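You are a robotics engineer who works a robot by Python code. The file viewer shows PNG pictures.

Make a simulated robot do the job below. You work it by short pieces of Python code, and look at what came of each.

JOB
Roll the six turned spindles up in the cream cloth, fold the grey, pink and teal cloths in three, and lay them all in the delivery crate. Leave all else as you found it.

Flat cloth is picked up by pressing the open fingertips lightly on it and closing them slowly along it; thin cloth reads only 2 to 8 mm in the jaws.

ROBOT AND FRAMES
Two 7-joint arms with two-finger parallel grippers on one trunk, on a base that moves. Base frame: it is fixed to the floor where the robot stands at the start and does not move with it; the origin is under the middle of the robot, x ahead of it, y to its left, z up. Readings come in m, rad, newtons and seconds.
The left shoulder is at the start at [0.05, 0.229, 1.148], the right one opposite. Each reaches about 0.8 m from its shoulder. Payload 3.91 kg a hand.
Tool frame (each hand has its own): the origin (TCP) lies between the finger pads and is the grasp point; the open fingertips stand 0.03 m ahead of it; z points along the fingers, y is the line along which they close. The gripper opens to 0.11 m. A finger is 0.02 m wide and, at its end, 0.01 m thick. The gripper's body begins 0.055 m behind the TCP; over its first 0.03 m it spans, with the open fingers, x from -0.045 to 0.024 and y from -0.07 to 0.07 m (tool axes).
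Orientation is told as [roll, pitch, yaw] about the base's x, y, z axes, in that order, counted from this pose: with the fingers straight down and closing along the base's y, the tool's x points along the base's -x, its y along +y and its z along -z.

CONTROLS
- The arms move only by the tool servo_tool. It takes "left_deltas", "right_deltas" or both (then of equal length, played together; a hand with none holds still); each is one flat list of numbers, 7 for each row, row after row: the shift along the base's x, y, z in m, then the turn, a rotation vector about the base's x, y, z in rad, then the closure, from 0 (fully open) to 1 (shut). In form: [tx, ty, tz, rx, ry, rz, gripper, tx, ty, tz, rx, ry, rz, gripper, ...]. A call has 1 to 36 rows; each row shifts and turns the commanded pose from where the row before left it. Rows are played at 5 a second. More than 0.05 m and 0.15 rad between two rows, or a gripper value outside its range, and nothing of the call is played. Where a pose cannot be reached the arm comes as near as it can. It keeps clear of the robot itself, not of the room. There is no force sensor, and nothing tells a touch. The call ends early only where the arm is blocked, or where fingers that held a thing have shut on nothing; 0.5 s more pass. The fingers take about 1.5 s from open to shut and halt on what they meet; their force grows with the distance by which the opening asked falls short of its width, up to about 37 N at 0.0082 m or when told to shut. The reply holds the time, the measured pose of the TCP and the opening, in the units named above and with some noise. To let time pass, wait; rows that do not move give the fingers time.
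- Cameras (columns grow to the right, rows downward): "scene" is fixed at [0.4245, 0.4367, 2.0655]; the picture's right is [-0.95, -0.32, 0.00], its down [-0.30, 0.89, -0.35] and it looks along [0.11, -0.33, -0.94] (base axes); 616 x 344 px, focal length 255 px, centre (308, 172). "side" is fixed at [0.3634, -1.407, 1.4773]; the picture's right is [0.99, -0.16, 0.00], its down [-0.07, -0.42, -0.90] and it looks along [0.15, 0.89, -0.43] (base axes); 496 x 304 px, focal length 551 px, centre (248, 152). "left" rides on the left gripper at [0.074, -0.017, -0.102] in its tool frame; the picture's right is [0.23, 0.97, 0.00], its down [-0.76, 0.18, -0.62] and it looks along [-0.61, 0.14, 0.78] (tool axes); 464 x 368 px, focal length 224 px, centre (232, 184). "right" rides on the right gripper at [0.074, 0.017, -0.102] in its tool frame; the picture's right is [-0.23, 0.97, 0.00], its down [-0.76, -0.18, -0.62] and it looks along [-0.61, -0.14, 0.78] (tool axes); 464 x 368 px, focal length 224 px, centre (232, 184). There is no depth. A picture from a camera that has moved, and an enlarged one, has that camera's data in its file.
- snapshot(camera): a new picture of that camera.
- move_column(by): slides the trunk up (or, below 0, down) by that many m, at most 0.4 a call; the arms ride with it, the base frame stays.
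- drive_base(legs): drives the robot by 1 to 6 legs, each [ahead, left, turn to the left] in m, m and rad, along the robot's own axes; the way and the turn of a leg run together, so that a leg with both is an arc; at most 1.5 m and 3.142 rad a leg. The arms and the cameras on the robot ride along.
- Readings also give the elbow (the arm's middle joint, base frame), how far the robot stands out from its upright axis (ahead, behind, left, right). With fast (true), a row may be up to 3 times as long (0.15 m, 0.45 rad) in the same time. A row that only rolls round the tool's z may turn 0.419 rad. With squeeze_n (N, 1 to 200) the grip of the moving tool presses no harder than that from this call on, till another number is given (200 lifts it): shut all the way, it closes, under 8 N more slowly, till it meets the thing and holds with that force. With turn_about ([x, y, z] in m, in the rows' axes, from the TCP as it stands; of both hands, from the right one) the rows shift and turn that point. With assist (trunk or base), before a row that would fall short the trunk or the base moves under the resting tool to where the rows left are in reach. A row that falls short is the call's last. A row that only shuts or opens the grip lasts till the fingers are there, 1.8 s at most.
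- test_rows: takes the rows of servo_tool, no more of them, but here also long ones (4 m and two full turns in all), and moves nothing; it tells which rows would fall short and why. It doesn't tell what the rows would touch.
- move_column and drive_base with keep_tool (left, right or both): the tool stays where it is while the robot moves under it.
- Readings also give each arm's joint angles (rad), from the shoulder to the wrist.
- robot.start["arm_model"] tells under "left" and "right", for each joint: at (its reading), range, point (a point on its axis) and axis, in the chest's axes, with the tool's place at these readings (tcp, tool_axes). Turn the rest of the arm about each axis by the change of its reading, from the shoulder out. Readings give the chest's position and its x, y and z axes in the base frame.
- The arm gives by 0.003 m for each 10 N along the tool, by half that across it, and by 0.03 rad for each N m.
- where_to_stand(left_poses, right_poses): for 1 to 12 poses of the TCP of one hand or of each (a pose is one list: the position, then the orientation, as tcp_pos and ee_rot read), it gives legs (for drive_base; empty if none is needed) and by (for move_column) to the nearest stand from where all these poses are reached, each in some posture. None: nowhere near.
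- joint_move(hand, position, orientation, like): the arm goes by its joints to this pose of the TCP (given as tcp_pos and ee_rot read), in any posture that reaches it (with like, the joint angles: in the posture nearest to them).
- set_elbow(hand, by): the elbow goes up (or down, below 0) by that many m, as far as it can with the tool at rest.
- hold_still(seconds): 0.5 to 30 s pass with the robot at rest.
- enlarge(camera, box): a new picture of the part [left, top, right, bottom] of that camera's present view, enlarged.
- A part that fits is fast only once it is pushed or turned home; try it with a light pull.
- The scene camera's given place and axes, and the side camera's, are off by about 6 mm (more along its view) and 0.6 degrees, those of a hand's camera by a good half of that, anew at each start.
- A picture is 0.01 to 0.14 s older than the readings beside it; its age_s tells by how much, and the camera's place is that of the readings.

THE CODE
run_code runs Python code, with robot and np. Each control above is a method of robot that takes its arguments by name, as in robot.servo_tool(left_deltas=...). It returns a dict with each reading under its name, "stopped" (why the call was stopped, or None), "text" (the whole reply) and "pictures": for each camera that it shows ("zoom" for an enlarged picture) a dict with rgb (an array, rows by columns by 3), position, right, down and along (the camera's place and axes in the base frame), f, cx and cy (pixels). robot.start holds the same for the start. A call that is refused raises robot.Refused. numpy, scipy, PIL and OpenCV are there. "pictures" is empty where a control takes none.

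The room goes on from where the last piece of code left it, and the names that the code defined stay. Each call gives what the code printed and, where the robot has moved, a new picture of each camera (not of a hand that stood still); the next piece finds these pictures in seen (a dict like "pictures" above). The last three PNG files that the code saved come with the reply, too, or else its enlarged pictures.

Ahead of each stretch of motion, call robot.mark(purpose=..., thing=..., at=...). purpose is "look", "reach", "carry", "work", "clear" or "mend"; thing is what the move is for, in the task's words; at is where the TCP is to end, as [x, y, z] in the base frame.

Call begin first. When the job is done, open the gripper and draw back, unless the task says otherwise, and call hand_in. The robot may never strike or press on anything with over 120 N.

Request:
begin()

```text
The code runs in /workdir/runs/start0.
clock: 0.0
left_tcp_pos: [0.4115, 0.0745, 1.0776]
left_ee_rot: [-0.003, 0.005, 0.005]
left_opening: 0.1102
left_joint angles: [1.749, 0.485, -1.401, 1.796, -1.351, 1.777, -1.789]
left_elbow: [0.328, 0.3561, 1.2021]
right_tcp_pos: [0.3889, -0.2657, 1.0679]
right_ee_rot: [0.002, -0.004, 0.0]
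right_opening: 0.1102
right_joint angles: [-0.419, 2.372, 0.483, 2.025, -0.93, 1.215, -2.44]
right_elbow: [0.1589, -0.438, 1.35]
trunk travel left (down, up): [-0.368, 0.135]
robot x, y, heading: [-0.0024, -0.0012, 0.001]
stands out: [0.46, 0.3, 0.42, 0.51]
chest position: [-0.0, -0.0001, 1.1484]
chest axes: [[1.0, 0.0, 0.0], [0.0, 1.0, 0.0], [0.0, 0.0, 1.0]]
at 0 s; pictures: scene, right, left, side
```

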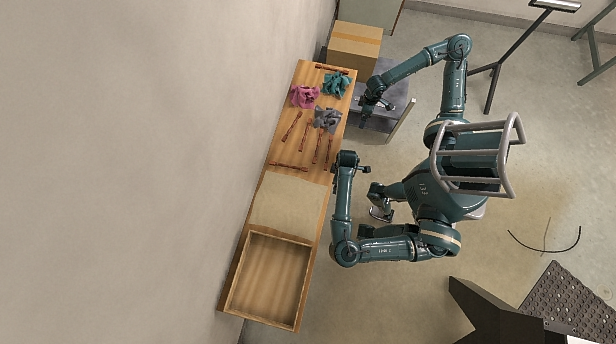

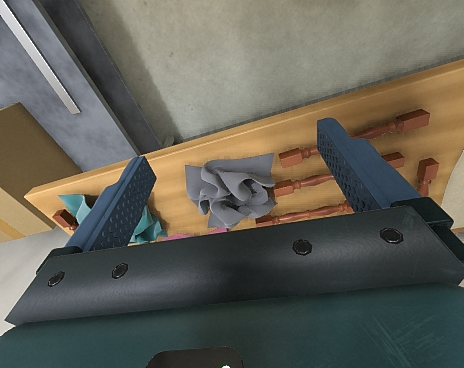

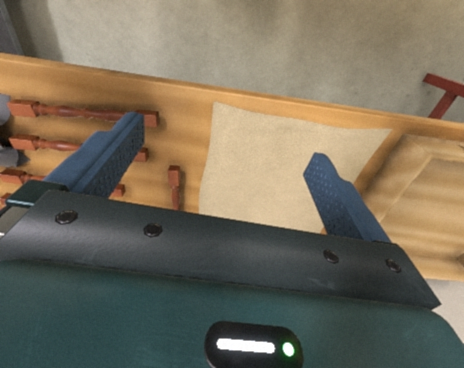

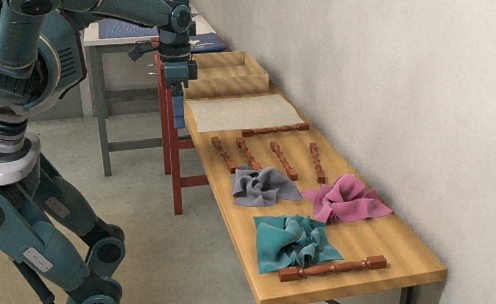

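```python
import cv2, json
from PIL import Image
def save(p,name,scale=1):
    im=p['rgb'] if isinstance(p,dict) else p
    if scale!=1: im=cv2.resize(im,None,fx=scale,fy=scale,interpolation=cv2.INTER_CUBIC)
    Image.fromarray(im).save(name)
S=robot.start
print(S.keys())
print(S['arm_model'])
for k,p in S['pictures'].items():
    print(k,{a:b for a,b in p.items() if a!='rgb'})
z1=robot.enlarge(camera='scene',box=[250,50,380,180])
z2=robot.enlarge(camera='scene',box=[200,160,370,340])
z3=robot.enlarge(camera='side',box=[170,40,460,304])
for z in (z1,z2,z3):
    print(z['text']); p=z['pictures']['zoom']; print(p['rgb'].shape,{a:b for a,b in p.items() if a!='rgb'})
```

```text
dict_keys(['stopped', 'text', 'clock', 'left_tcp_pos', 'left_ee_rot', 'left_opening', 'left_joint angles', 'left_elbow', 'right_tcp_pos', 'right_ee_rot', 'right_opening', 'right_joint angles', 'right_elbow', 'trunk travel left (down, up)', 'robot x, y, heading', 'stands out', 'chest position', 'chest axes', 'pictures', 'arm_model'])
{'left': {'at': [1.74917, 0.4852, -1.4022, 1.79507, -1.35054, 1.77622, -1.78861], 'range': [[-1.15192, 2.96706], [-0.40143, 2.56563], [-2.56563, 2.56563], [0.03491, 2.51327], [-2.86234, 2.86234], [-2.00713, 2.00713], [-3.00197, 3.00197]], 'point': [[0.05, 0.1646, 0.0], [0.05, 0.229, 0.0], [0.131, 0.2724, 0.0146], [0.3283, 0.3561, 0.0536], [0.3681, 0.2698, 0.0775], [0.4127, 0.0752, 0.1195], [0.4124, 0.075, 0.0645]], 'axis': [[0.0, -1.0, 0.0], [-0.1774, 0.0, 0.9841], [-0.8706, -0.4663, -0.157], [0.252, -0.1485, -0.9563], [-0.2184, 0.9539, -0.2057], [0.9751, 0.2219, -0.0061], [0.0055, 0.0031, 1.0]], 'slides': [False, False, False, False, False, False, False], 'tcp': [0.4116, 0.0746, -0.0705], 'tool_axes': [[-1.0, -0.0059, 0.0055], [-0.0059, 1.0, -0.003], [-0.0055, -0.0031,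 -1.0]]}, 'right': {'at': [-0.41905, 2.37173, 0.48381, 2.02423, -0.93078, 1.21423, -2.43962], 'range': [[-1.15192, 2.96706], [-0.40143, 2.56563], [-2.56563, 2.56563], [0.03491, 2.51327], [-2.86234, 2.86234], [-2.00713, 2.00713], [-3.00197, 3.00197]], 'point': [[0.05, -0.1646, 0.0], [0.05, -0.229, 0.0], [0.0772, -0.2937, 0.061], [0.1594, -0.4381, 0.202], [0.2417, -0.3896, 0.1801], [0.3881, -0.2662, 0.1097], [0.3883, -0.2661, 0.0547]], 'axis': [[0.0, -1.0, 0.0], [-0.9135, 0.0, 0.4069], [0.2922, -0.696, 0.6559], [-0.1741, 0.6356, 0.7521], [0.7174, 0.6051, -0.3453], [-0.645, 0.7641, -0.0011], [0.0038, 0.0018, -1.0]], 'slides': [False, False, False, False, False, False, False], 'tcp': [0.3888, -0.2658, -0.0803], 'tool_axes': [[-1.0, 0.0009, -0.0038], [0.0009, 1.0, 0.0018], [0.0038, 0.0018, -1.0]]}}
scene {'position': array([0.4245, 0.4367, 2.0655]), 'right': array([-0.9481, -0.3178,  0.    ]), 'down': array([-0.2981,  0.8892, -0.3471]), 'along': array([ 0.1103, -0.3291, -0.9378]), 'f': 255.0, 'cx': 308.0, 'cy': 172.0, 'age_s': 0.023}
right {'position': array([ 0.3142, -0.2489,  1.1699]), 'right': array([0.2287, 0.9734, 0.0052]), 'down': array([ 0.758 , -0.1814,  0.6266]), 'along': array([ 0.611 , -0.1394, -0.7793]), 'f': 223.8, 'cx': 232.0, 'cy': 184.0, 'age_s': 0.038}
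left {'position': array([0.3379, 0.0559, 1.1818]), 'right': array([-2.322e-01,  9.727e-01, -2.000e-04]), 'down': array([0.7632, 0.1824, 0.6199]), 'along': array([ 0.603 ,  0.1438, -0.7847]), 'f': 223.8, 'cx': 232.0, 'cy': 184.0, 'age_s': 0.026}
side {'position': array([ 0.3634, -1.407 ,  1.4773]), 'right': array([ 0.987 , -0.1605,  0.    ]), 'down': array([-0.0683, -0.4204, -0.9048]), 'along': array([ 0.1452,  0.893 , -0.4259]), 'f': 551.0, 'cx': 248.0, 'cy': 152.0, 'age_s': 0.048}
2.65 times; it has an f, cx and cy of its own
(344, 616, 3) {'position': array([0.4245, 0.4367, 2.0655]), 'right': array([-0.9481, -0.3178,  0.    ]), 'down': array([-0.2981,  0.8892, -0.3471]), 'along': array([ 0.1103, -0.3291, -0.9378]), 'f': 674.7, 'cx': 289.5, 'cy': 322.8, 'age_s': 0.023}
1.91 times; it has an f, cx and cy of its own
(344, 616, 3) {'position': array([0.4245, 0.4367, 2.0655]), 'right': array([-0.9481, -0.3178,  0.    ]), 'down': array([-0.2981,  0.8892, -0.3471]), 'along': array([ 0.1103, -0.3291, -0.9378]), 'f': 487.3, 'cx': 352.0, 'cy': 22.9, 'age_s': 0.023}
1.15 times; it has an f, cx and cy of its own
(304, 496, 3) {'position': array([ 0.3634, -1.407 ,  1.4773]), 'right': array([ 0.987 , -0.1605,  0.    ]), 'down': array([-0.0683, -0.4204, -0.9048]), 'along': array([ 0.1452,  0.893 , -0.4259]), 'f': 634.5, 'cx': 210.4, 'cy': 129.0, 'age_s': 0.048}
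at 0 s; pictures: 002_zoom.png, 003_zoom.png, 004_zoom.png
```

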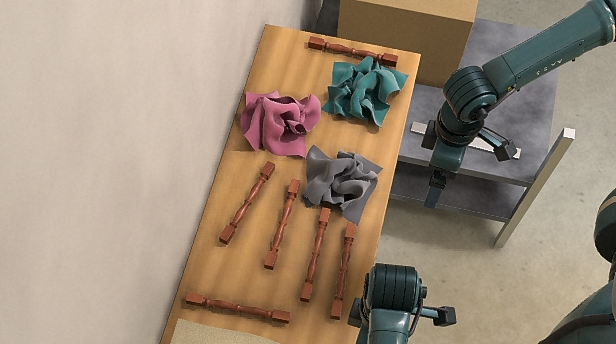

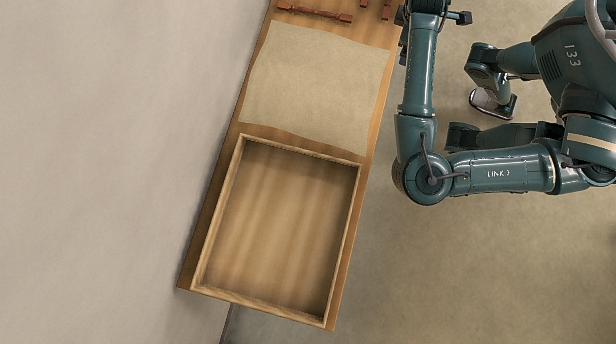

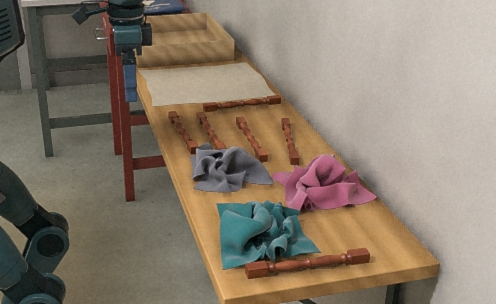

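```python
def ray(p,u,v):
    d=np.array(p['along'])+np.array(p['right'])*(u-p['cx'])/p['f']+np.array(p['down'])*(v-p['cy'])/p['f']
    return np.array(p['position']),d/np.linalg.norm(d)
def onz(p,u,v,z):
    o,d=ray(p,u,v); return o+d*(z-o[2])/d[2]
def proj(p,X):
    X=np.array(X,float)-p['position']; w=X@p['along']
    return np.stack([p['cx']+p['f']*(X@p['right'])/w,p['cy']+p['f']*(X@p['down'])/w],-1)
def tri(*obs):
    A=np.zeros((3,3));b=np.zeros(3);R=[]
    for p,u,v in obs:
        o,d=ray(p,u,v);M=np.eye(3)-np.outer(d,d);A+=M;b+=M@o;R.append((o,M))
    X=np.linalg.solve(A,b)
    return X,[round(float(np.linalg.norm(M@(X-o))),4) for o,M in R]
np.set_printoptions(precision=4,suppress=True,linewidth=160)
P=S['pictures']
Z1,Z2,Z3=[z['pictures']['zoom'] for z in (z1,z2,z3)]
print(tri((Z1,266,25),(Z3,439,263)))
print(tri((Z1,420,53),(Z3,224,301)))
print(tri((Z2,270,20),(Z3,269,90)))
print(tri((Z2,391,51),(Z3,153,106)))
print(tri((Z1,420,53),(P['side'],259,299),(P['right'],25,197)))
def zoom(cam,box):
    return robot.enlarge(camera=cam,box=box)['pictures']['zoom']
za=zoom('scene',[275,55,375,112]); zb=zoom('scene',[265,105,365,165]); zc=zoom('side',[220,160,420,290])
```

```text
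(array([ 0.8496, -0.6582,  0.8577]), [0.0018, 0.0018])
(array([ 0.497 , -0.6915,  0.858 ]), [0.0028, 0.0028])
(array([0.765 , 0.0792, 0.8702]), [0.0063, 0.0063])
(array([0.451 , 0.0532, 0.8552]), [0.0048, 0.0048])
(array([ 0.4973, -0.6873,  0.8598]), [0.0036, 0.0018, 0.0022])
at 0 s; pictures: 005_zoom.png, 006_zoom.png, 007_zoom.png
```

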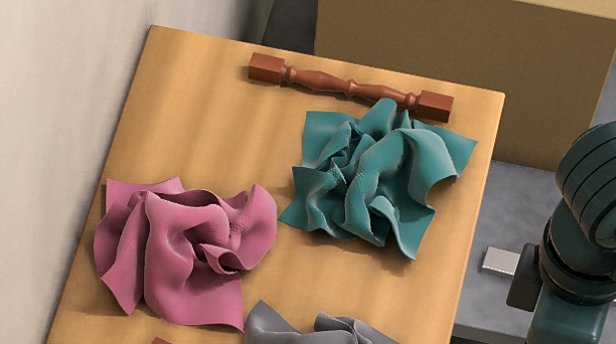

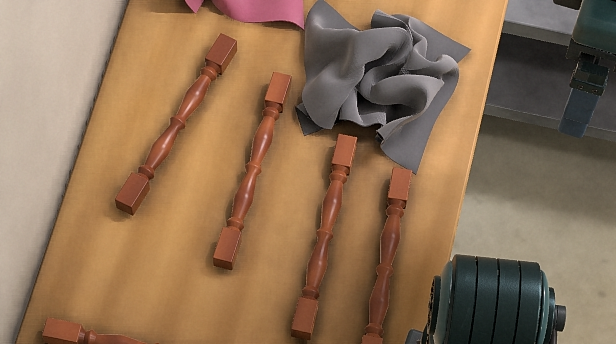

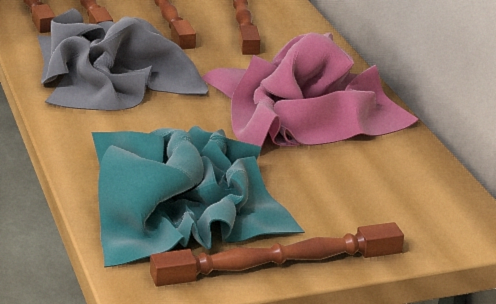

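```python
ZT=0.858
def ortho(ps,xr,yr,z=ZT,res=0.001,grid=0.05):
    # image: up = +x, left = +y
    if isinstance(ps,dict): ps=[ps]
    xs=np.arange(xr[1],xr[0],-res); ys=np.arange(yr[1],yr[0],-res)
    Xg,Yg=np.meshgrid(xs,ys,indexing='ij')
    Pt=np.stack([Xg,Yg,np.full_like(Xg,z)],-1)
    out=np.zeros(Xg.shape+(3,),np.uint8)
    for p in ps:
        uv=proj(p,Pt.reshape(-1,3)).reshape(Xg.shape+(2,)).astype(np.float32)
        w=(Pt-p['position'])@p['along']
        h_,w_=p['rgb'].shape[:2]
        m=(uv[...,0]>1)&(uv[...,0]<w_-2)&(uv[...,1]>1)&(uv[...,1]<h_-2)&(w>0)
        im=cv2.remap(p['rgb'],uv[...,0]-0.5,uv[...,1]-0.5,cv2.INTER_CUBIC)
        out[m]=im[m]
    if grid:
        ov=out.copy()
        for x in np.arange(np.ceil(xr[0]/grid)*grid,xr[1],grid):
            r=int(round((xr[1]-x)/res)); cv2.line(ov,(0,r),(ov.shape[1],r),(255,255,255),1)
        for y in np.arange(np.ceil(yr[0]/grid)*grid,yr[1],grid):
            c=int(round((yr[1]-y)/res)); cv2.line(ov,(c,0),(c,ov.shape[0]),(255,255,255),1)
        out=cv2.addWeighted(out,0.75,ov,0.25,0)
        for x in np.arange(np.ceil(xr[0]/grid)*grid,xr[1],grid):
            r=int(round((xr[1]-x)/res)); cv2.putText(out,'%.2f'%x,(1,r-2),0,0.4,(255,255,0),1,cv2.LINE_AA)
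        for y in np.arange(np.ceil(yr[0]/grid)*grid,yr[1],grid):
            c=int(round((yr[1]-y)/res)); cv2.putText(out,'%.2f'%y,(c-16,12),0,0.35,(255,255,0),1,cv2.LINE_AA)
    return out
def scene_tiles(xr,yr,z=ZT,cam='scene'):
    p=robot.snapshot(camera=cam)['pictures'][cam]
    uv=proj(p,[[x,y,z] for x in xr for y in yr])
    u0,v0=uv.min(0); u1,v1=uv.max(0)
    H,W=p['rgb'].shape[:2]
    tw,th=W/4.,H/4.
    ps=[p]
    nu=max(1,int(np.ceil((u1-u0)/(tw-4)))); nv=max(1,int(np.ceil((v1-v0)/(th-4))))
    for i in range(nu):
        for j in range(nv):
            cu=u0+(u1-u0)*(i+.5)/nu; cv=v0+(v1-v0)*(j+.5)/nv
            cu=np.clip(cu,tw/2,W-tw/2); cv=np.clip(cv,th/2,H-th/2)
            ps.append(zoom(cam,[int(cu-tw/2),int(cv-th/2),int(cu+tw/2),int(cv+th/2)]))
    return ps
T0=scene_tiles((0.35,0.92),(-0.75,0.9))
save(ortho(T0,(0.38,0.92),(-0.75,0.15)),'o1.png')
save(ortho(T0,(0.33,0.90),(0.0,0.9)),'o2.png')
```

```text
at 0 s; pictures: o1.png, o2.png
```

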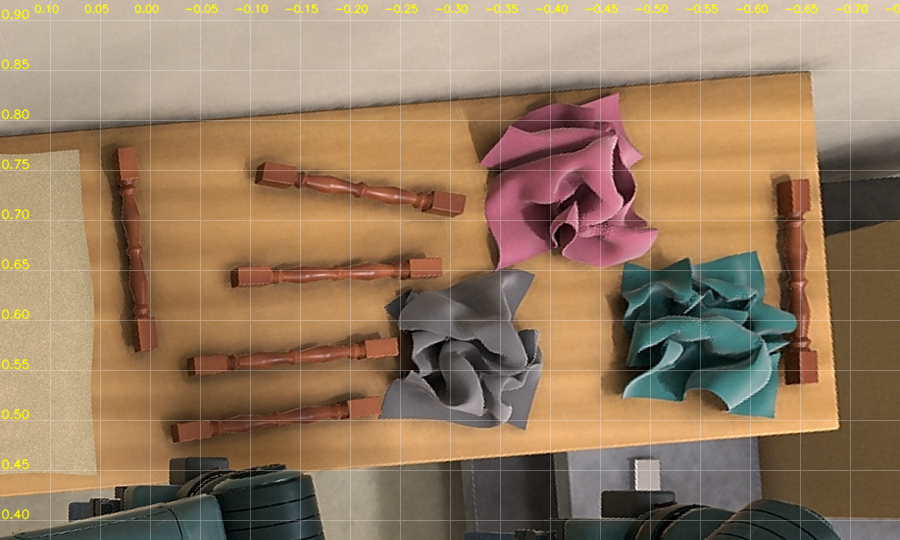

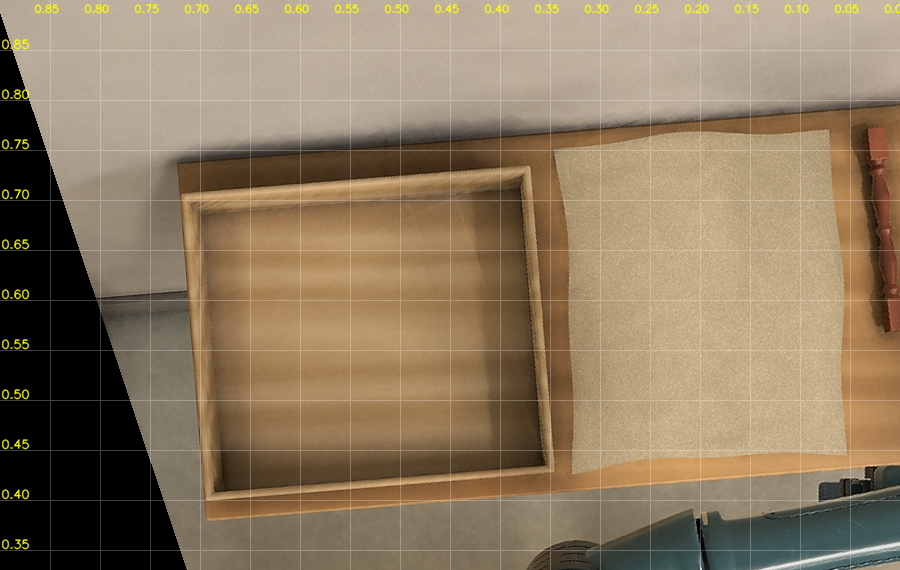

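```python
zd=zoom('scene',[300,0,480,150]); ze=zoom('scene',[320,140,520,270]); zf=zoom('side',[0,60,260,304])
print('wall foot', onz(Z2,230,304,0), onz(Z2,220,343,0), onz(za,273,2,0), onz(za,262,42,0))
```

```text
wall foot [0.7434 0.9148 0.    ] [0.728 1.041 0.   ] [ 0.9682 -1.5517  0.    ] [ 0.9594 -1.4624  0.    ]
at 0 s; pictures: 019_zoom.png, 020_zoom.png, 021_zoom.png
```

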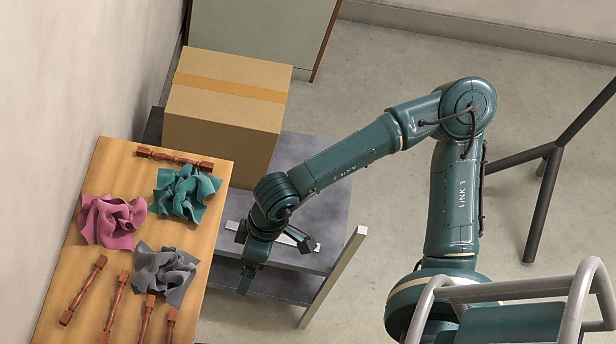

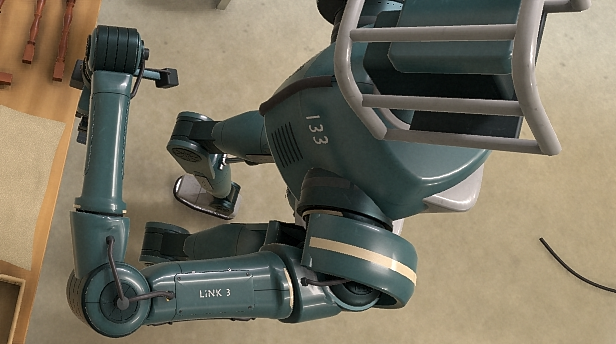

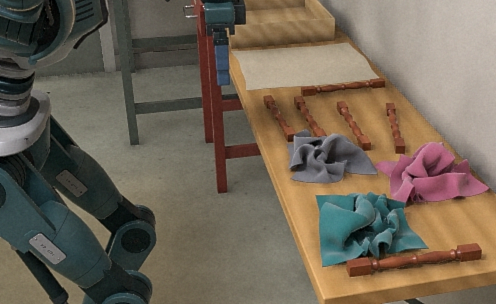

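```python
zg=zoom('side',[170,40,290,110]); zh=zoom('right',[260,90,460,240]); zi=zoom('left',[0,70,230,230])
```

```text
at 0 s; pictures: 022_zoom.png, 023_zoom.png, 024_zoom.png
```

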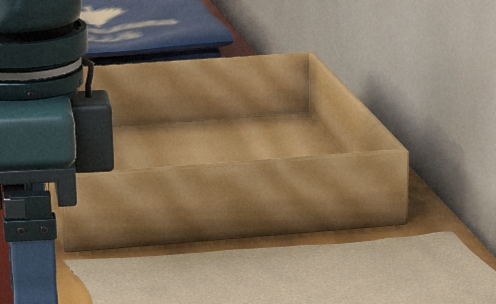

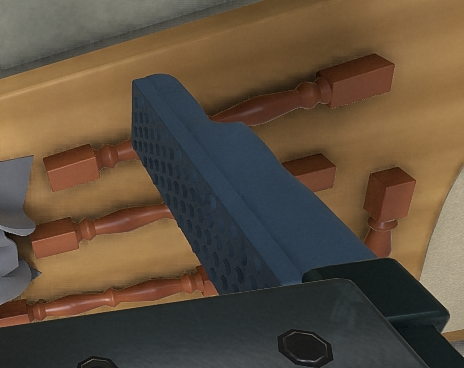

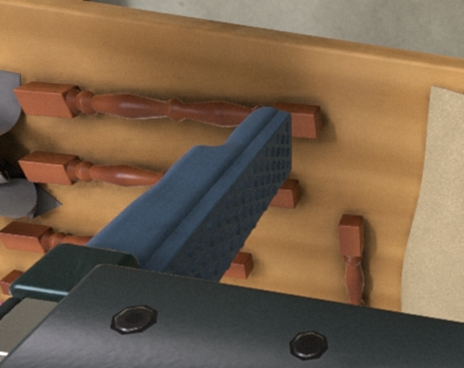

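```python
a=ortho([P['right'],zh],(0.44,0.72),(-0.30,0.08),z=0.878,res=0.0005)
b=ortho([P['left'],zi],(0.44,0.72),(-0.30,0.08),z=0.878,res=0.0005)
c=ortho(T0,(0.44,0.80),(-0.33,0.08),z=0.878,res=0.0005)
save(a,'a.png');save(b,'b.png');save(c,'c.png')
print('crate top far right',tri((zg,408,149),(Z2,239,133)))
print('crate top far left',tri((zg,310,53),(Z2,190,289)))
print('crate bottom far right',onz(zg,407,223,ZT),onz(zg,66,251,ZT))
print('knee L',tri((ze,165,243),(zf,133,237)))
print('cart post top',tri((zd,362,229),(P['right'],0,0)))
for z in (0.3,0.4,0.5,0.6,0.7): print(z,onz(zd,262,232,z),onz(zd,226,222,z),onz(P['right'],78,112,z))
print('cart foot',onz(zd,302,327,0))
```

```text
crate top far right (array([0.7234, 0.3748, 0.9154]), [0.0014, 0.0014])
crate top far left (array([0.6941, 0.705 , 0.9113]), [0.0007, 0.0007])
crate bottom far right [0.7212 0.3559 0.858 ] [0.4377 0.3325 0.858 ]
knee L (array([0.1462, 0.1274, 0.4291]), [0.0029, 0.0029])
cart post top (array([0.5503, 0.7983, 2.5111]), [0.0257, 0.0257])
0.3 [ 0.3463 -0.9344  0.3   ] [ 0.4799 -0.9349  0.3   ] [ 0.4996 -0.9124  0.3   ]
0.4 [ 0.3508 -0.8568  0.4   ] [ 0.4768 -0.8573  0.4   ] [ 0.4782 -0.8361  0.4   ]
0.5 [ 0.3552 -0.7791  0.5   ] [ 0.4736 -0.7796  0.5   ] [ 0.4569 -0.7598  0.5   ]
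0.6 [ 0.3596 -0.7014  0.6   ] [ 0.4705 -0.7019  0.6   ] [ 0.4356 -0.6836  0.6   ]
0.7 [ 0.3641 -0.6238  0.7   ] [ 0.4674 -0.6242  0.7   ] [ 0.4143 -0.6073  0.7   ]
cart foot [ 0.0782 -0.7843  0.    ]
at 0 s; pictures: a.png, b.png, c.png
```

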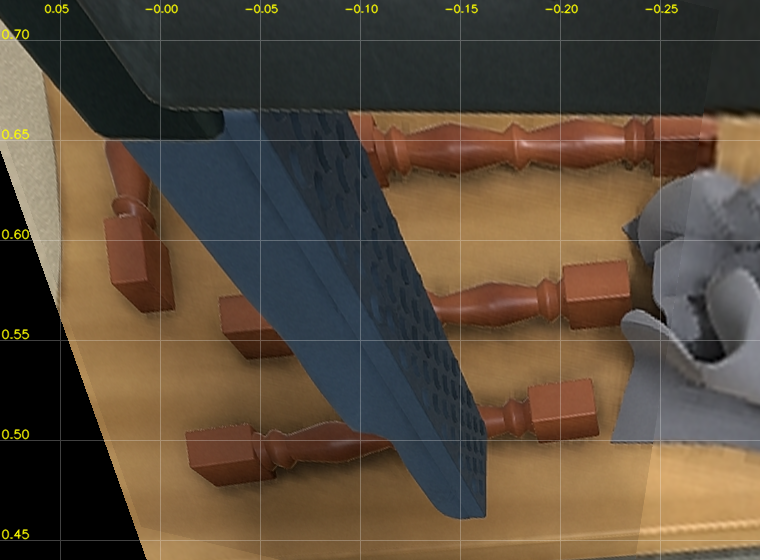

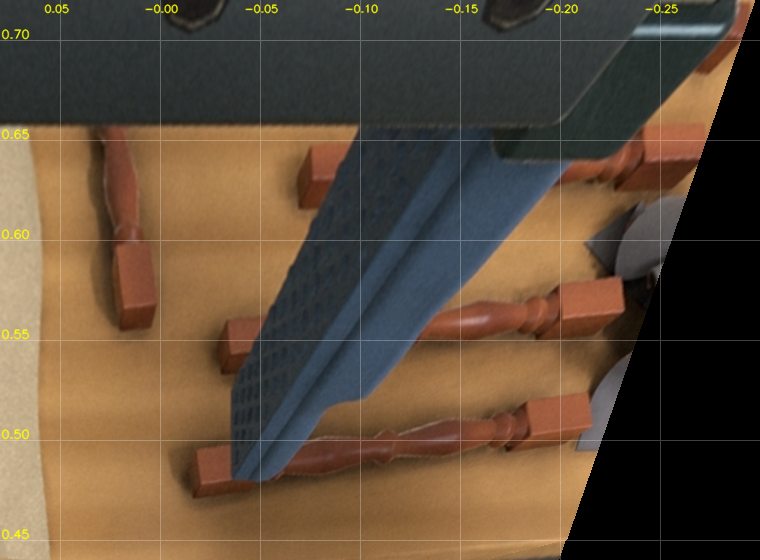

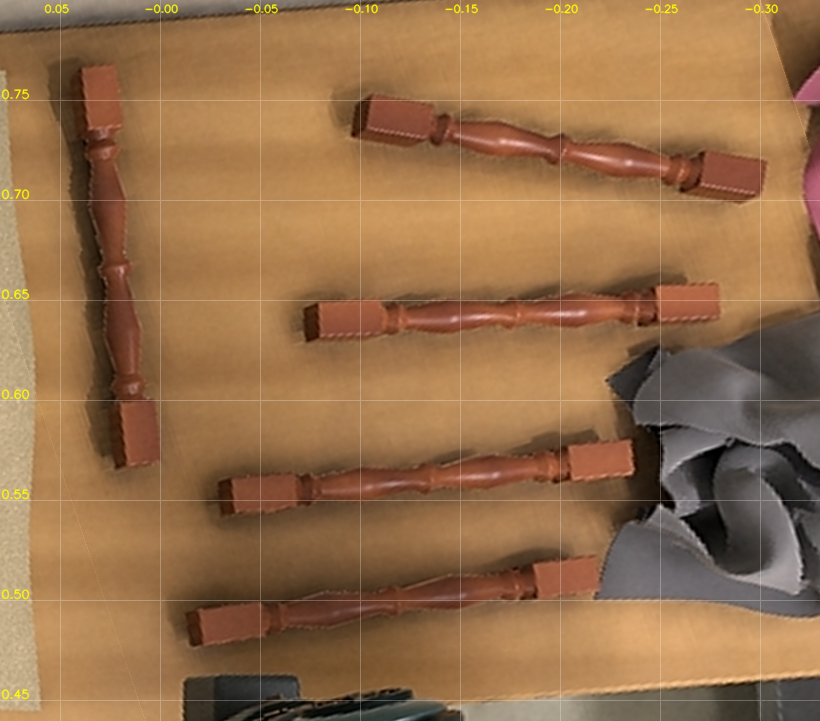

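```python
from scipy.spatial.transform import Rotation as Rot, Slerp
from scipy.interpolate import PchipInterpolator
R0=np.diag([-1.,1,-1])
def Rrpy(r,p,y): return Rot.from_euler('xyz',[r,p,y]).as_matrix()@R0
def rpy(R): return Rot.from_matrix(R@R0.T).as_euler('xyz')
D=np.deg2rad
def ori(yaw=0,tilt=(0,0)):
    # yaw deg; tilt=(a,b): fingers point a deg toward bench-forward, b deg toward bench-left
    v=Rot.from_euler('z',TH).apply([D(tilt[1]),-D(tilt[0]),0])
    return Rot.from_rotvec(v).as_matrix()@Rrpy(0,0,D(yaw))
TH=D(4.56)
last=S
CMD={}
def sync(r=None,hands=('left','right')):
    r=r or last
    for h in hands:
        g=CMD[h]['g'] if h in CMD else 0.0
        CMD[h]=dict(p=np.array(r[h+'_tcp_pos'],float),R=Rrpy(*r[h+'_ee_rot']),g=g)
sync(S)
def G(w): return float(np.clip(1-w/0.11,0,1))
def show(r):
    print('t=%.1f stopped=%s base=%s chest z=%.3f'%(r['clock'],r['stopped'],r['robot x, y, heading'],r['chest position'][2]))
    for h in ('left','right'):
        print(' ',h,np.array(r[h+'_tcp_pos']),'rpy',np.rad2deg(r[h+'_ee_rot']).round(1),'open',r[h+'_opening'],'err',(np.array(r[h+'_tcp_pos'])-CMD[h]['p']).round(4),'q',np.round(r[h+'_joint angles'],2))
# arm model
AM=S['arm_model']
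def fk(h,q):
    m=AM[h]; T=np.eye(4); pts=[]
    for i in range(7):
        a=np.array(m['axis'][i]);a=a/np.linalg.norm(a);p=np.array(m['point'][i])
        pts.append(T[:3,:3]@p+T[:3,3])
        Ri=Rot.from_rotvec(a*(q[i]-m['at'][i])).as_matrix()
        Ti=np.eye(4);Ti[:3,:3]=Ri;Ti[:3,3]=p-Ri@p
        T=T@Ti
    return T[:3,:3]@np.array(m['tcp'])+T[:3,3], T[:3,:3]@np.array(m['tool_axes']).T, np.array(pts)
zg_=0.893
r=robot.where_to_stand(right_poses=[[0.632,-0.636,zg_,0,0,D(-178)],[0.728,-0.203,zg_,0,0,D(-99)],[0.645,-0.179,zg_,0,0,D(-87)],[0.57,0.2,zg_+0.02,0,0,D(-87)],[0.57,0.2,zg_+0.12,0,0,D(-87)]],
  left_poses=[[0.667,0.02,zg_,0,0,D(6)],[0.5,-0.118,zg_,0,0,D(97)],[0.562,-0.136,zg_,0,0,D(95)],[0.56,0.2,zg_,0,0,D(93)]])
print(r['text'])
save(ortho(T0,(0.48,0.80),(-0.72,-0.42),z=0.878,res=0.0005),'a.png')
save(ortho([P['side'],zc],(0.48,0.80),(-0.72,-0.42),z=0.878,res=0.0005),'b.png')
```

```text
legs: [[0.3, 0.0, 0.0]]
by: 0.1
at 0 s; pictures: scene, side, a.png, b.png
```

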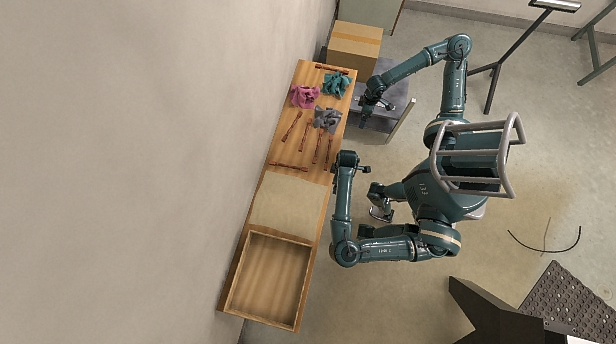

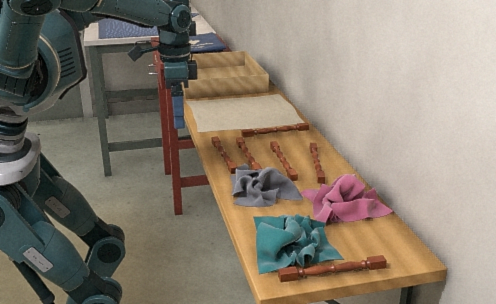

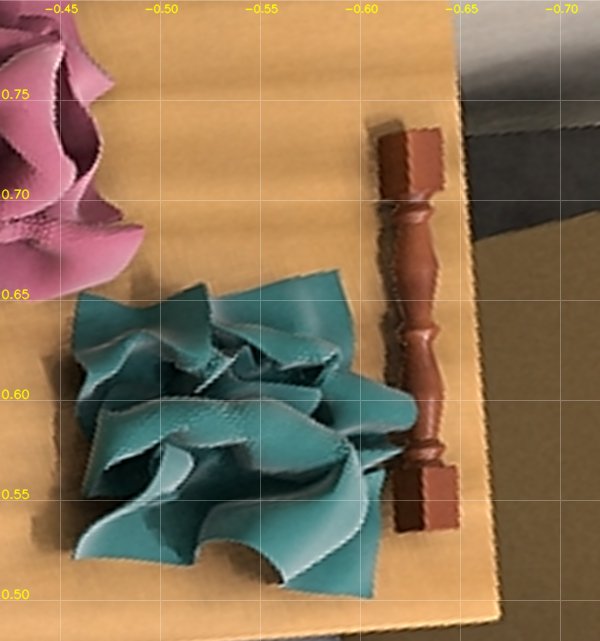

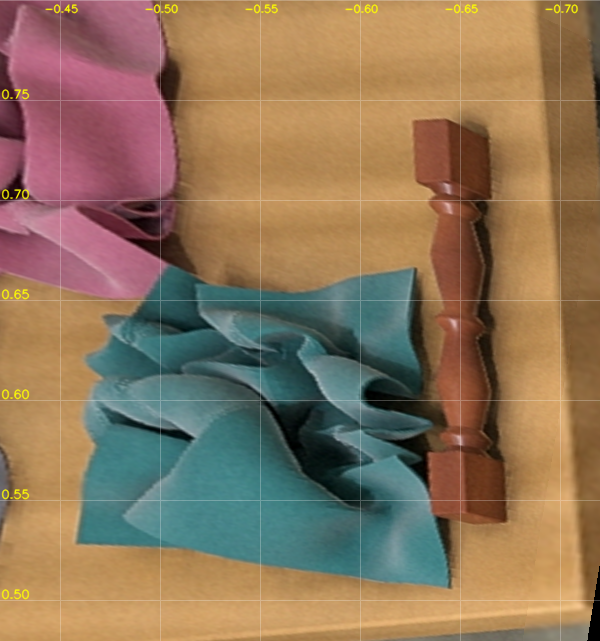

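```python
from scipy.optimize import least_squares
def chest(r=None):
    r=r or last
    return np.array(r['chest position']),np.array(r['chest axes']).T
def ik(h,p,R,cp,cR,q0,w=0.02):
    lo,hi=np.array(AM[h]['range']).T
    pl=cR.T@(np.array(p)-cp); Rl=cR.T@R
    def f(q):
        P_,R_,_=fk(h,q)
        return np.r_[(P_-pl)*10,Rot.from_matrix(R_@Rl.T).as_rotvec()*2,(q-q0)*w]
    s=least_squares(f,np.clip(q0,lo+0.021,hi-0.021),bounds=(lo+0.02,hi-0.02))
    P_,R_,pts=fk(h,s.x)
    return s.x,np.linalg.norm(P_-pl),np.linalg.norm(Rot.from_matrix(R_@Rl.T).as_rotvec()),pts@cR.T+cp
def Rz(a): return Rot.from_euler('z',a).as_matrix()
for bx,by,bz in [(0.19,0,1.148),(0.19,0,1.24)]:
    print(bx,by,bz)
    cp=np.array([bx,by,bz]);cR=Rz(TH)
    for h,ps in dict(right=[[0.645,-0.179,zg_,-87],[0.57,0.2,zg_+0.02,-87],[0.57,0.2,zg_+0.12,-87],[0.728,-0.203,zg_,-99],[0.632,-0.636,zg_,-178]],left=[[0.667,0.02,zg_,6],[0.56,0.2,zg_,93],[0.5,-0.118,zg_,97],[0.562,-0.136,zg_,95]]).items():
        q=np.array(S[h+'_joint angles'])
        for p in ps:
            q,e,er,pts=ik(h,p[:3],ori(p[3]),cp,cR,q)
            print(h,p,q.round(2),round(e,4),round(er,3),'elbow',pts[3].round(2))
```

```text
0.19 0 1.148
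right [0.645, -0.179, 0.893, -87] [-1.03  2.55  0.62  1.87 -1.24  0.88 -0.61] 0.0 0.0 elbow [ 0.5  -0.37  1.27]
right [0.57, 0.2, 0.913, -87] [-1.13  2.55  1.09  2.18 -1.45  0.63 -0.04] 0.1977 0.562 elbow [ 0.52 -0.36  1.25]
right [0.57, 0.2, 1.013, -87] [-1.13  2.55  1.3   2.13 -1.32  0.79 -0.06] 0.1683 0.579 elbow [ 0.51 -0.36  1.26]
right [0.728, -0.203, 0.893, -99] [-1.13  2.55  0.67  1.55 -1.12  0.95 -0.68] 0.0084 0.033 elbow [ 0.52 -0.37  1.25]
right [0.632, -0.636, 0.893, -178] [-1.05  1.88  0.47  0.96 -1.07  1.19 -0.44] 0.0 0.0 elbow [ 0.38 -0.51  1.18]
left [0.667, 0.02, 0.893, 6] [ 1.47  0.15 -1.64  1.37 -1.66  1.47 -1.89] 0.0 0.0 elbow [0.53 0.28 1.11]
left [0.56, 0.2, 0.893, 93] [ 1.4   0.84 -1.59  2.07 -1.75  1.5  -0.36] 0.0 0.0 elbow [0.42 0.47 1.11]
left [0.5, -0.118, 0.893, 97] [ 1.35 -0.18 -1.6   1.61 -1.78  1.59  0.26] 0.0 0.0 elbow [0.52 0.18 1.08]
left [0.562, -0.136, 0.893, 95] [ 1.37 -0.24 -1.58  1.32 -1.77  1.56  0.01] 0.0 0.0 elbow [0.52 0.16 1.09]
0.19 0 1.24
right [0.645, -0.179, 0.893, -87] [-1.13  2.55  0.48  1.89 -1.4   0.6  -0.54] 0.0314 0.086 elbow [ 0.51 -0.37  1.34]
right [0.57, 0.2, 0.913, -87] [-1.13  2.55  0.92  2.21 -1.58  0.5  -0.01] 0.2386 0.548 elbow [ 0.52 -0.37  1.34]
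right [0.57, 0.2, 1.013, -87] [-1.13  2.55  1.11  2.18 -1.44  0.64 -0.04] 0.1948 0.563 elbow [ 0.52 -0.36  1.35]
right [0.728, -0.203, 0.893, -99] [-1.13  2.55  0.46  1.67 -1.17  0.59 -0.64] 0.0516 0.143 elbow [ 0.51 -0.37  1.33]
right [0.632, -0.636, 0.893, -178] [-1.13  2.06  0.    1.04 -0.54  0.76 -0.61] 0.0185 0.064 elbow [ 0.42 -0.49  1.28]
left [0.667, 0.02, 0.893, 6] [ 1.32  0.11 -1.72  1.25 -1.76  1.33 -1.93] 0.0 0.0 elbow [0.52 0.27 1.16]
left [0.56, 0.2, 0.893, 93] [ 1.16  0.8  -1.61  1.95 -1.96  1.38 -0.4 ] 0.0 0.0 elbow [0.42 0.46 1.15]
left [0.5, -0.118, 0.893, 97] [ 1.08 -0.17 -1.63  1.5  -2.06  1.56  0.16] 0.0 0.0 elbow [0.49 0.18 1.1 ]
left [0.562, -0.136, 0.893, 95] [ 1.12 -0.26 -1.59  1.2  -2.01  1.51 -0.08] 0.0 0.0 elbow [0.49 0.16 1.11]
at 0 s; pictures: none, as the robot has not moved
```

```python
cp=np.array([0.19,0,1.148]);cR=Rz(TH)
rng=np.random.default_rng(0)
lo,hi=np.array(AM['right']['range']).T
sols=[]
for i in range(40):
    q,e,er,pts=ik('right',[0.645,-0.179,1.0],ori(90),cp,cR,rng.uniform(lo,hi),w=0.002)
    if e<1e-3 and er<0.01: print(q.round(2),'elbow',pts[3].round(2))
```

```text
[ 2.4   0.59 -2.55  1.88 -0.98  1.04  2.44] elbow [ 0.46 -0.37  1.33]
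[-1.    2.36  0.97  1.88 -1.23  1.3   2.58] elbow [ 0.47 -0.41  1.26]
[ 1.19  0.77 -0.94  1.88 -1.74  1.99  2.64] elbow [ 0.49 -0.41  1.07]
[ 1.19  0.77 -0.94  1.88  1.4  -1.99 -0.5 ] elbow [ 0.49 -0.41  1.07]
[-0.75  2.55  0.61  1.88 -0.99  1.05  2.45] elbow [ 0.46 -0.37  1.33]
[-0.9   2.41  0.83  1.88 -1.16  1.21  2.54] elbow [ 0.47 -0.4   1.29]
[ 1.19  0.77 -0.94  1.88  1.4  -1.99 -0.5 ] elbow [ 0.49 -0.41  1.07]
[ 1.19  0.77 -0.94  1.88  1.4  -1.99 -0.5 ] elbow [ 0.49 -0.41  1.07]
[ 2.4   0.59 -2.55  1.88 -0.98  1.04  2.44] elbow [ 0.46 -0.37  1.33]
[-1.13  2.31  1.15  1.88  1.82 -1.41 -0.53] elbow [ 0.48 -0.43  1.23]
[-0.75  2.54  0.61  1.88 -0.99  1.05  2.45] elbow [ 0.46 -0.37  1.33]
[ 1.19  0.77 -0.94  1.88 -1.74  1.99  2.64] elbow [ 0.49 -0.41  1.07]
[-0.81  2.48  0.71  1.88 -1.07  1.13  2.5 ] elbow [ 0.47 -0.39  1.31]
[-0.75  2.55  0.61  1.88 -0.99  1.05  2.45] elbow [ 0.46 -0.37  1.33]
[ 1.57  0.88 -1.43  1.88  1.61 -1.7  -0.49] elbow [ 0.49 -0.43  1.15]
at 0 s; pictures: none, as the robot has not moved
```

```python
def interp_path(h,wps,scale=1.0):
    c=CMD[h]
    ts=[0];ps=[c['p']];Rs=[c['R']];gs=[c['g']]
    for w in wps:
        ts.append(ts[-1]+w.get('n',4))
        ps.append(np.array(w.get('p',ps[-1]),float));Rs.append(w.get('R',Rs[-1]));gs.append(w.get('g',gs[-1]))
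    ts=np.array(ts,float)*scale
    N=int(np.ceil(ts[-1]-1e-6)); tt=np.minimum(np.arange(N+1)*ts[-1]/N,ts[-1])
    from scipy.interpolate import CubicHermiteSpline
    def herm(Y):
        Y=np.array(Y,float)
        if len(ts)>2: dY=PchipInterpolator(ts,Y,axis=0).derivative()(ts)
        else: dY=np.zeros_like(Y)
        dY[0]=0.4*(Y[1]-Y[0])/(ts[1]-ts[0]); dY[-1]=0.3*(Y[-1]-Y[-2])/(ts[-1]-ts[-2])
        return CubicHermiteSpline(ts,Y,dY,axis=0)(tt)
    Pp=herm(ps)
    ang=np.r_[0,np.cumsum([np.linalg.norm(Rot.from_matrix(Rs[i+1]@Rs[i].T).as_rotvec()) for i in range(len(Rs)-1)])]
    A=herm(ang); RR=[]
    for t,a in zip(tt,A):
        i=min(np.searchsorted(ts,t,side='right')-1,len(ts)-2)
        d=ang[i+1]-ang[i]; f=0 if d<1e-9 else np.clip((a-ang[i])/d,0,1)
        RR.append(Rot.from_rotvec(Rot.from_matrix(Rs[i+1]@Rs[i].T).as_rotvec()*f).as_matrix()@Rs[i])
    gg=np.interp(tt,ts,gs)
    return Pp,RR,gg
def mkrows(Pp,RR,gg):
    return np.array([np.r_[Pp[i+1]-Pp[i],Rot.from_matrix(RR[i+1]@RR[i].T).as_rotvec(),np.clip(gg[i+1],0,1)] for i in range(len(Pp)-1)])
def plan(left=None,right=None):
    sc=1.0
    while True:
        out={h:mkrows(*interp_path(h,w,sc)) for h,w in (('left',left),('right',right)) if w}
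        m=max(max(np.linalg.norm(r[:,:3],axis=1).max()/0.0495,np.linalg.norm(r[:,3:6],axis=1).max()/0.148) for r in out.values())
        if m<=1: break
        sc*=1.04
    N=max(len(r) for r in out.values())
    for h in out:
        r=out[h]
        if len(r)<N: out[h]=np.vstack([r,np.tile(np.r_[np.zeros(6),r[-1,6]],(N-len(r),1))])
    return out
def test(left=None,right=None):
    o=plan(left,right)
    r=robot.test_rows(**{h+'_deltas':v[:36].ravel().tolist() for h,v in o.items()})
    print(len(list(o.values())[0]),'rows:',r['text']); return r
def play(o,quiet=False,**kw):
    global last,PIC
    N=len(list(o.values())[0])
    k=int(np.ceil(N/36)); edges=np.linspace(0,N,k+1).round().astype(int)
    for a,b in zip(edges[:-1],edges[1:]):
        r=robot.servo_tool(**{h+'_deltas':v[a:b].ravel().tolist() for h,v in o.items()},**kw)
        last=r; PIC.update(r['pictures'])
        for h,v in o.items():
            for row in v[a:b]:
                CMD[h]['p']=CMD[h]['p']+row[:3]; CMD[h]['R']=Rot.from_rotvec(row[3:6]).as_matrix()@CMD[h]['R']; CMD[h]['g']=row[6]
        if r['stopped']:
            show(r); print(r['text']); sync(r,list(o)); raise RuntimeError('stopped: '+str(r['stopped']))
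    if not quiet: show(r)
    return r
def go(left=None,right=None,quiet=False,**kw): return play(plan(left,right),quiet,**kw)
def grip(left=None,right=None,n=1,**kw):
    o={h:np.tile(np.r_[np.zeros(6),g],(n,1)) for h,g in (('left',left),('right',right)) if g is not None}
    return play(o,**kw)
PIC={}
def snap(cam):
    PIC[cam]=robot.snapshot(camera=cam)['pictures'][cam]; return PIC[cam]
def drive(legs,**kw):
    global last
    last=robot.drive_base(legs=legs,**kw); PIC.update(last['pictures']); sync(last); show(last); return last
robot.mark(purpose='reach',thing='turned spindles',at=[0.667,0.02,0.893])
r=drive([[0.19,0,0.079]])
print(r['text'])
```

```text
t=1.4 stopped=None base=[0.1915, 0.0061, 0.077] chest z=1.148
  left [0.5982 0.1145 1.0766] rpy [-0.2  0.5  4.9] open 0.1102 err [0. 0. 0.] q [ 1.75  0.48 -1.4   1.79 -1.35  1.78 -1.79]
  right [ 0.6024 -0.2269  1.0671] rpy [0.1 0.  4.5] open 0.1102 err [0. 0. 0.] q [-0.42  2.37  0.48  2.02 -0.93  1.22 -2.44]
clock: 1.4
left_tcp_pos: [0.5982, 0.1145, 1.0766]
left_ee_rot: [-0.004, 0.009, 0.085]
left_opening: 0.1102
left_joint angles: [1.749, 0.485, -1.401, 1.794, -1.349, 1.777, -1.789]
left_elbow: [0.4909, 0.3879, 1.2021]
right_tcp_pos: [0.6024, -0.2269, 1.0671]
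right_ee_rot: [0.002, 0.0, 0.079]
right_opening: 0.1102
right_joint angles: [-0.421, 2.372, 0.483, 2.023, -0.93, 1.215, -2.44]
right_elbow: [0.3851, -0.417, 1.3499]
trunk travel left (down, up): [-0.368, 0.135]
robot x, y, heading: [0.1915, 0.0061, 0.077]
stands out: [0.46, 0.3, 0.42, 0.51]
chest position: [0.1938, 0.0078, 1.1483]
chest axes: [[0.9969, 0.0786, -0.0024], [-0.0786, 0.9969, -0.0002], [0.0023, 0.0004, 1.0]]
at 1 s; pictures: scene, right, left, side
```

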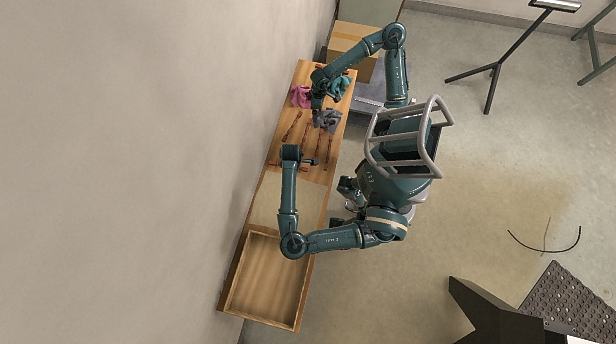

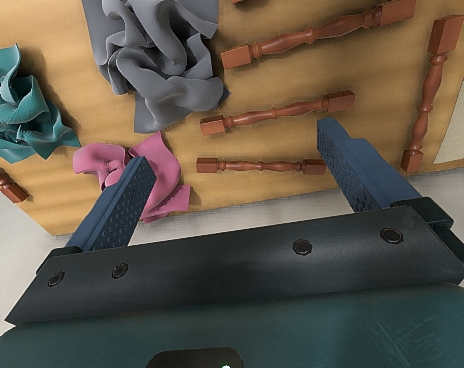

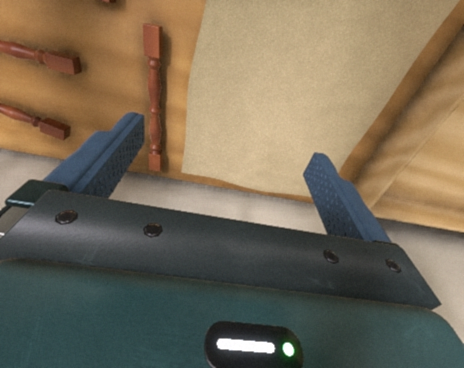

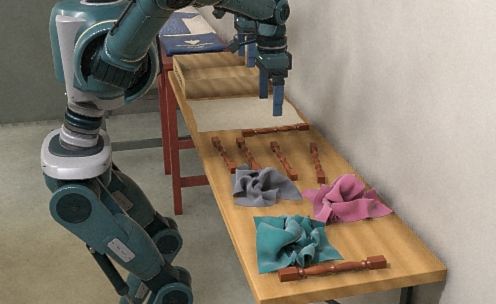

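```python
def tiles(cam,k=2):
    p=snap(cam); H,W=p['rgb'].shape[:2]; ps=[p]
    for i in range(k):
        for j in range(k):
            u0=int(i*(W-W/k-8)/(k-1)); v0=int(j*(H*0.72-H/k-8)/(k-1))
            ps.append(zoom(cam,[u0,v0,min(W,int(u0+W/k+8)),int(v0+H/k+8)]))
    return ps
TR1=tiles('right'); TL1=tiles('left')
save(ortho(TR1,(0.48,0.82),(-0.33,0.08),z=0.878,res=0.0005),'a.png')
save(ortho(TL1,(0.48,0.82),(-0.2,0.22),z=0.878,res=0.0005),'b.png')
for h in ('left','right'):
    p=PIC[h]; R=Rrpy(*last[h+'_ee_rot']); t=np.array(last[h+'_tcp_pos'])
    im=cv2.resize(p['rgb'],None,fx=2,fy=2,interpolation=cv2.INTER_CUBIC)
    for sy in (-1,1):
        for sx in (-1,1):
            for yy in (0.055,0.065):
              for zz in (0.03,0.0):
                uv=proj(p,t+R@np.array([sx*0.01,sy*yy,zz]))*2
                cv2.circle(im,tuple(uv.round().astype(int)),2,(255,255,0) if yy<0.06 else (0,255,0),-1)
    globals()['im_'+h]=im[180:460]
save(np.vstack([im_left,im_right]),'c.png')
```

```text
at 1 s; pictures: a.png, b.png, c.png
```

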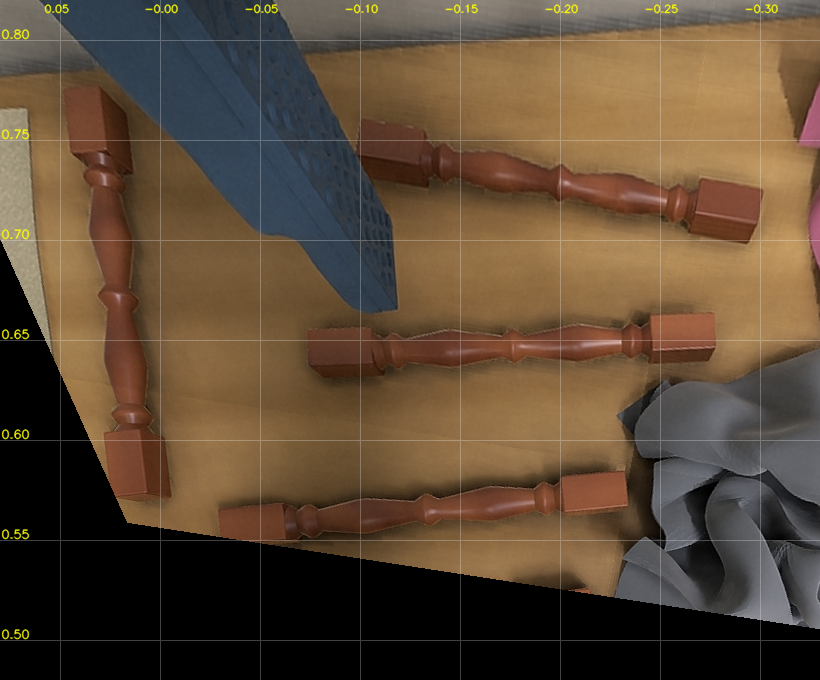

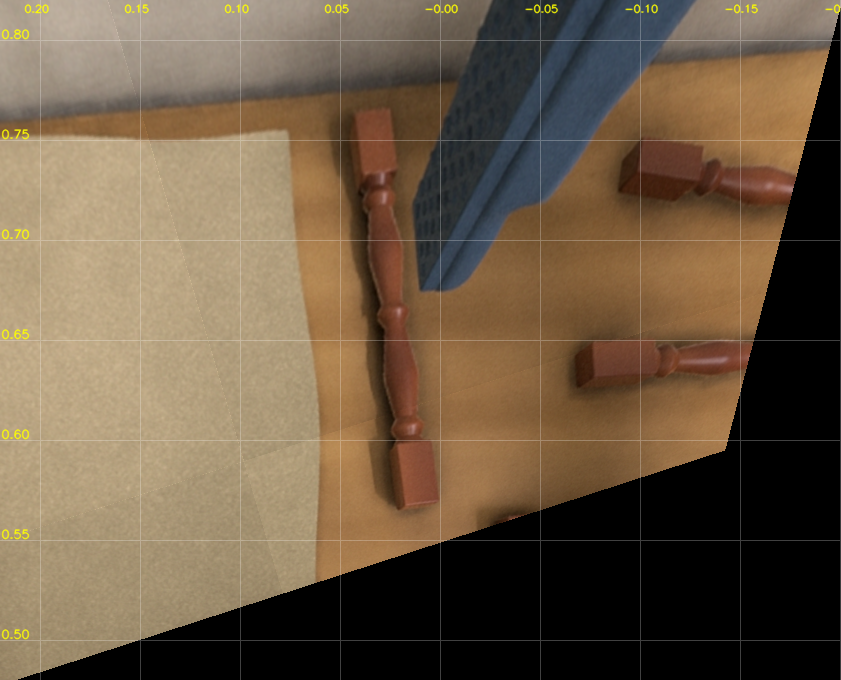

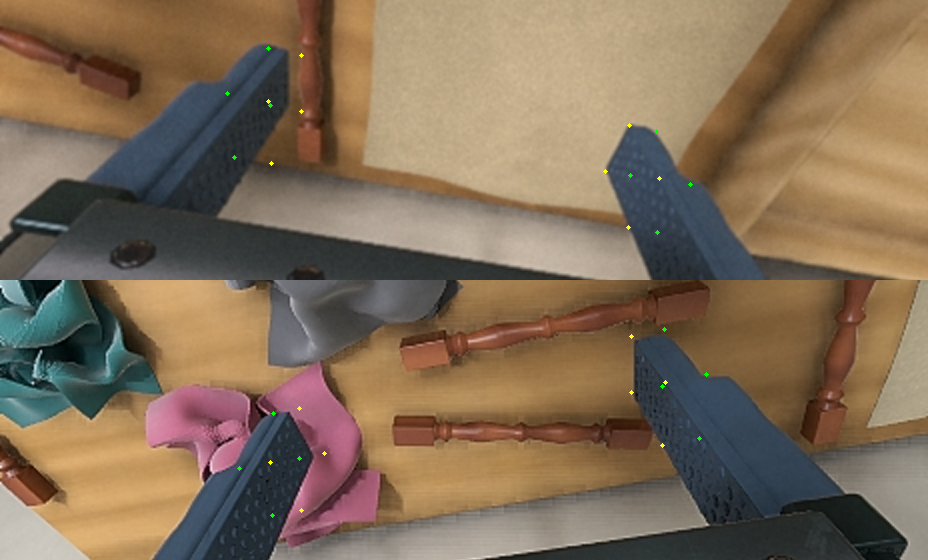

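```python
cp,cR=chest()
pF=[0.634,-0.638,1.02]
q0=np.array(last['right_joint angles'])
for seed in ([1.5,1.3,-1.4,1.0,1.6,-1.6,-0.3],[2.0,1.3,-2.0,1.0,1.6,-1.6,-0.3]):
    q,e,er,pts=ik('right',pF,ori(2),cp,cR,np.array(seed),w=0.01)
    print(q.round(2),e,er,pts[3])
    for t in np.linspace(0,1,9):
        P_,R_,pts=fk('right',q0+(q-q0)*t); print('   ',(cR@P_+cp).round(3),(cR@pts[3]+cp).round(2),(cR@R_)[:,2].round(2))
```

```text
[ 1.63  1.36 -1.39  0.91  1.43 -1.76 -0.42] 1.8825920857357501e-06 9.835092816197207e-06 [ 0.3683 -0.5082  1.1562]
    [ 0.602 -0.227  1.067] [ 0.39 -0.42  1.35] [-0.  0. -1.]
    [ 0.676 -0.244  1.148] [ 0.33 -0.45  1.34] [ 0.38  0.44 -0.81]
    [ 0.737 -0.335  1.259] [ 0.29 -0.48  1.31] [ 0.8   0.48 -0.35]
    [ 0.746 -0.494  1.334] [ 0.26 -0.5   1.27] [0.99 0.11 0.09]
    [ 0.711 -0.66   1.319] [ 0.25 -0.52  1.23] [ 0.89 -0.41  0.17]
    [ 0.668 -0.766  1.224] [ 0.27 -0.52  1.19] [ 0.66 -0.74 -0.12]
    [ 0.644 -0.781  1.106] [ 0.29 -0.53  1.16] [ 0.42 -0.72 -0.56]
    [ 0.638 -0.724  1.028] [ 0.33 -0.52  1.15] [ 0.21 -0.4  -0.89]
    [ 0.634 -0.638  1.02 ] [ 0.37 -0.51  1.16] [ 0. -0. -1.]
[ 2.04  1.35 -1.98  0.91  1.62 -1.67 -0.42] 1.0698174790479987e-06 6.896103835933799e-06 [ 0.3647 -0.5079  1.1796]
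    [ 0.602 -0.227  1.067] [ 0.39 -0.42  1.35] [-0.  0. -1.]
    [ 0.671 -0.26   1.146] [ 0.32 -0.45  1.34] [ 0.38  0.43 -0.82]
    [ 0.726 -0.367  1.246] [ 0.27 -0.48  1.31] [ 0.82  0.45 -0.36]
    [ 0.73  -0.532  1.298] [ 0.24 -0.51  1.26] [1.   0.06 0.03]
    [ 0.698 -0.687  1.256] [ 0.24 -0.52  1.21] [ 0.9  -0.43  0.06]
    [ 0.668 -0.768  1.149] [ 0.26 -0.53  1.17] [ 0.68 -0.69 -0.25]
    [ 0.654 -0.763  1.044] [ 0.3  -0.53  1.15] [ 0.44 -0.62 -0.65]
    [ 0.647 -0.705  0.996] [ 0.33 -0.52  1.15] [ 0.21 -0.34 -0.92]
    [ 0.634 -0.638  1.02 ] [ 0.36 -0.51  1.18] [ 0. -0. -1.]
at 1 s; pictures: none, as the robot has not moved
```

```python
def jmove(h,p,R,like=None):
    global last
    kw=dict(hand=h,position=list(map(float,p)),orientation=list(map(float,rpy(R))))
    if like is not None: kw['like']=list(map(float,like))
    last=robot.joint_move(**kw); sync(last,[h]); show(last); return last
robot.mark(purpose='reach',thing='turned spindle at the right end of the bench',at=pF)
try:
    r=jmove('right',pF,ori(2),[1.8,1.36,-1.6,0.91,1.5,-1.72,-0.42])
except robot.Refused as e: print('refused',e)
robot.mark(purpose='reach',thing='turned spindle beside the cream cloth',at=[0.670,0.024,0.893])
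go(left=[dict(p=[0.670,0.024,0.955],R=ori(6.4),g=G(0.045),n=6)])
```

```text
t=6.2 stopped=None base=[0.1915, 0.0061, 0.077] chest z=1.149
  left [0.5961 0.1142 1.0777] rpy [-0.2  0.3  4.8] open 0.1102 err [-0.0021 -0.0003  0.0011] q [ 1.76  0.49 -1.42  1.8  -1.35  1.76 -1.79]
  right [ 0.634  -0.6374  1.0203] rpy [-0.1  0.1  2. ] open 0.1102 err [0. 0. 0.] q [ 1.7   1.36 -1.5   0.9   1.47 -1.74 -0.42]
t=7.9 stopped=None base=[0.1915, 0.0061, 0.077] chest z=1.149
  left [0.6684 0.0234 0.9558] rpy [ 0.1 -0.2  6.4] open 0.0446 err [-0.0016 -0.0006  0.0008] q [ 1.56  0.15 -1.57  1.39 -1.58  1.57 -1.87]
  right [ 0.634  -0.6376  1.0199] rpy [-0.2  0.2  2. ] open 0.1102 err [ 0.     -0.0002 -0.0004] q [ 1.7   1.36 -1.5   0.9   1.47 -1.74 -0.42]
at 8 s; pictures: scene, right, left, side
```

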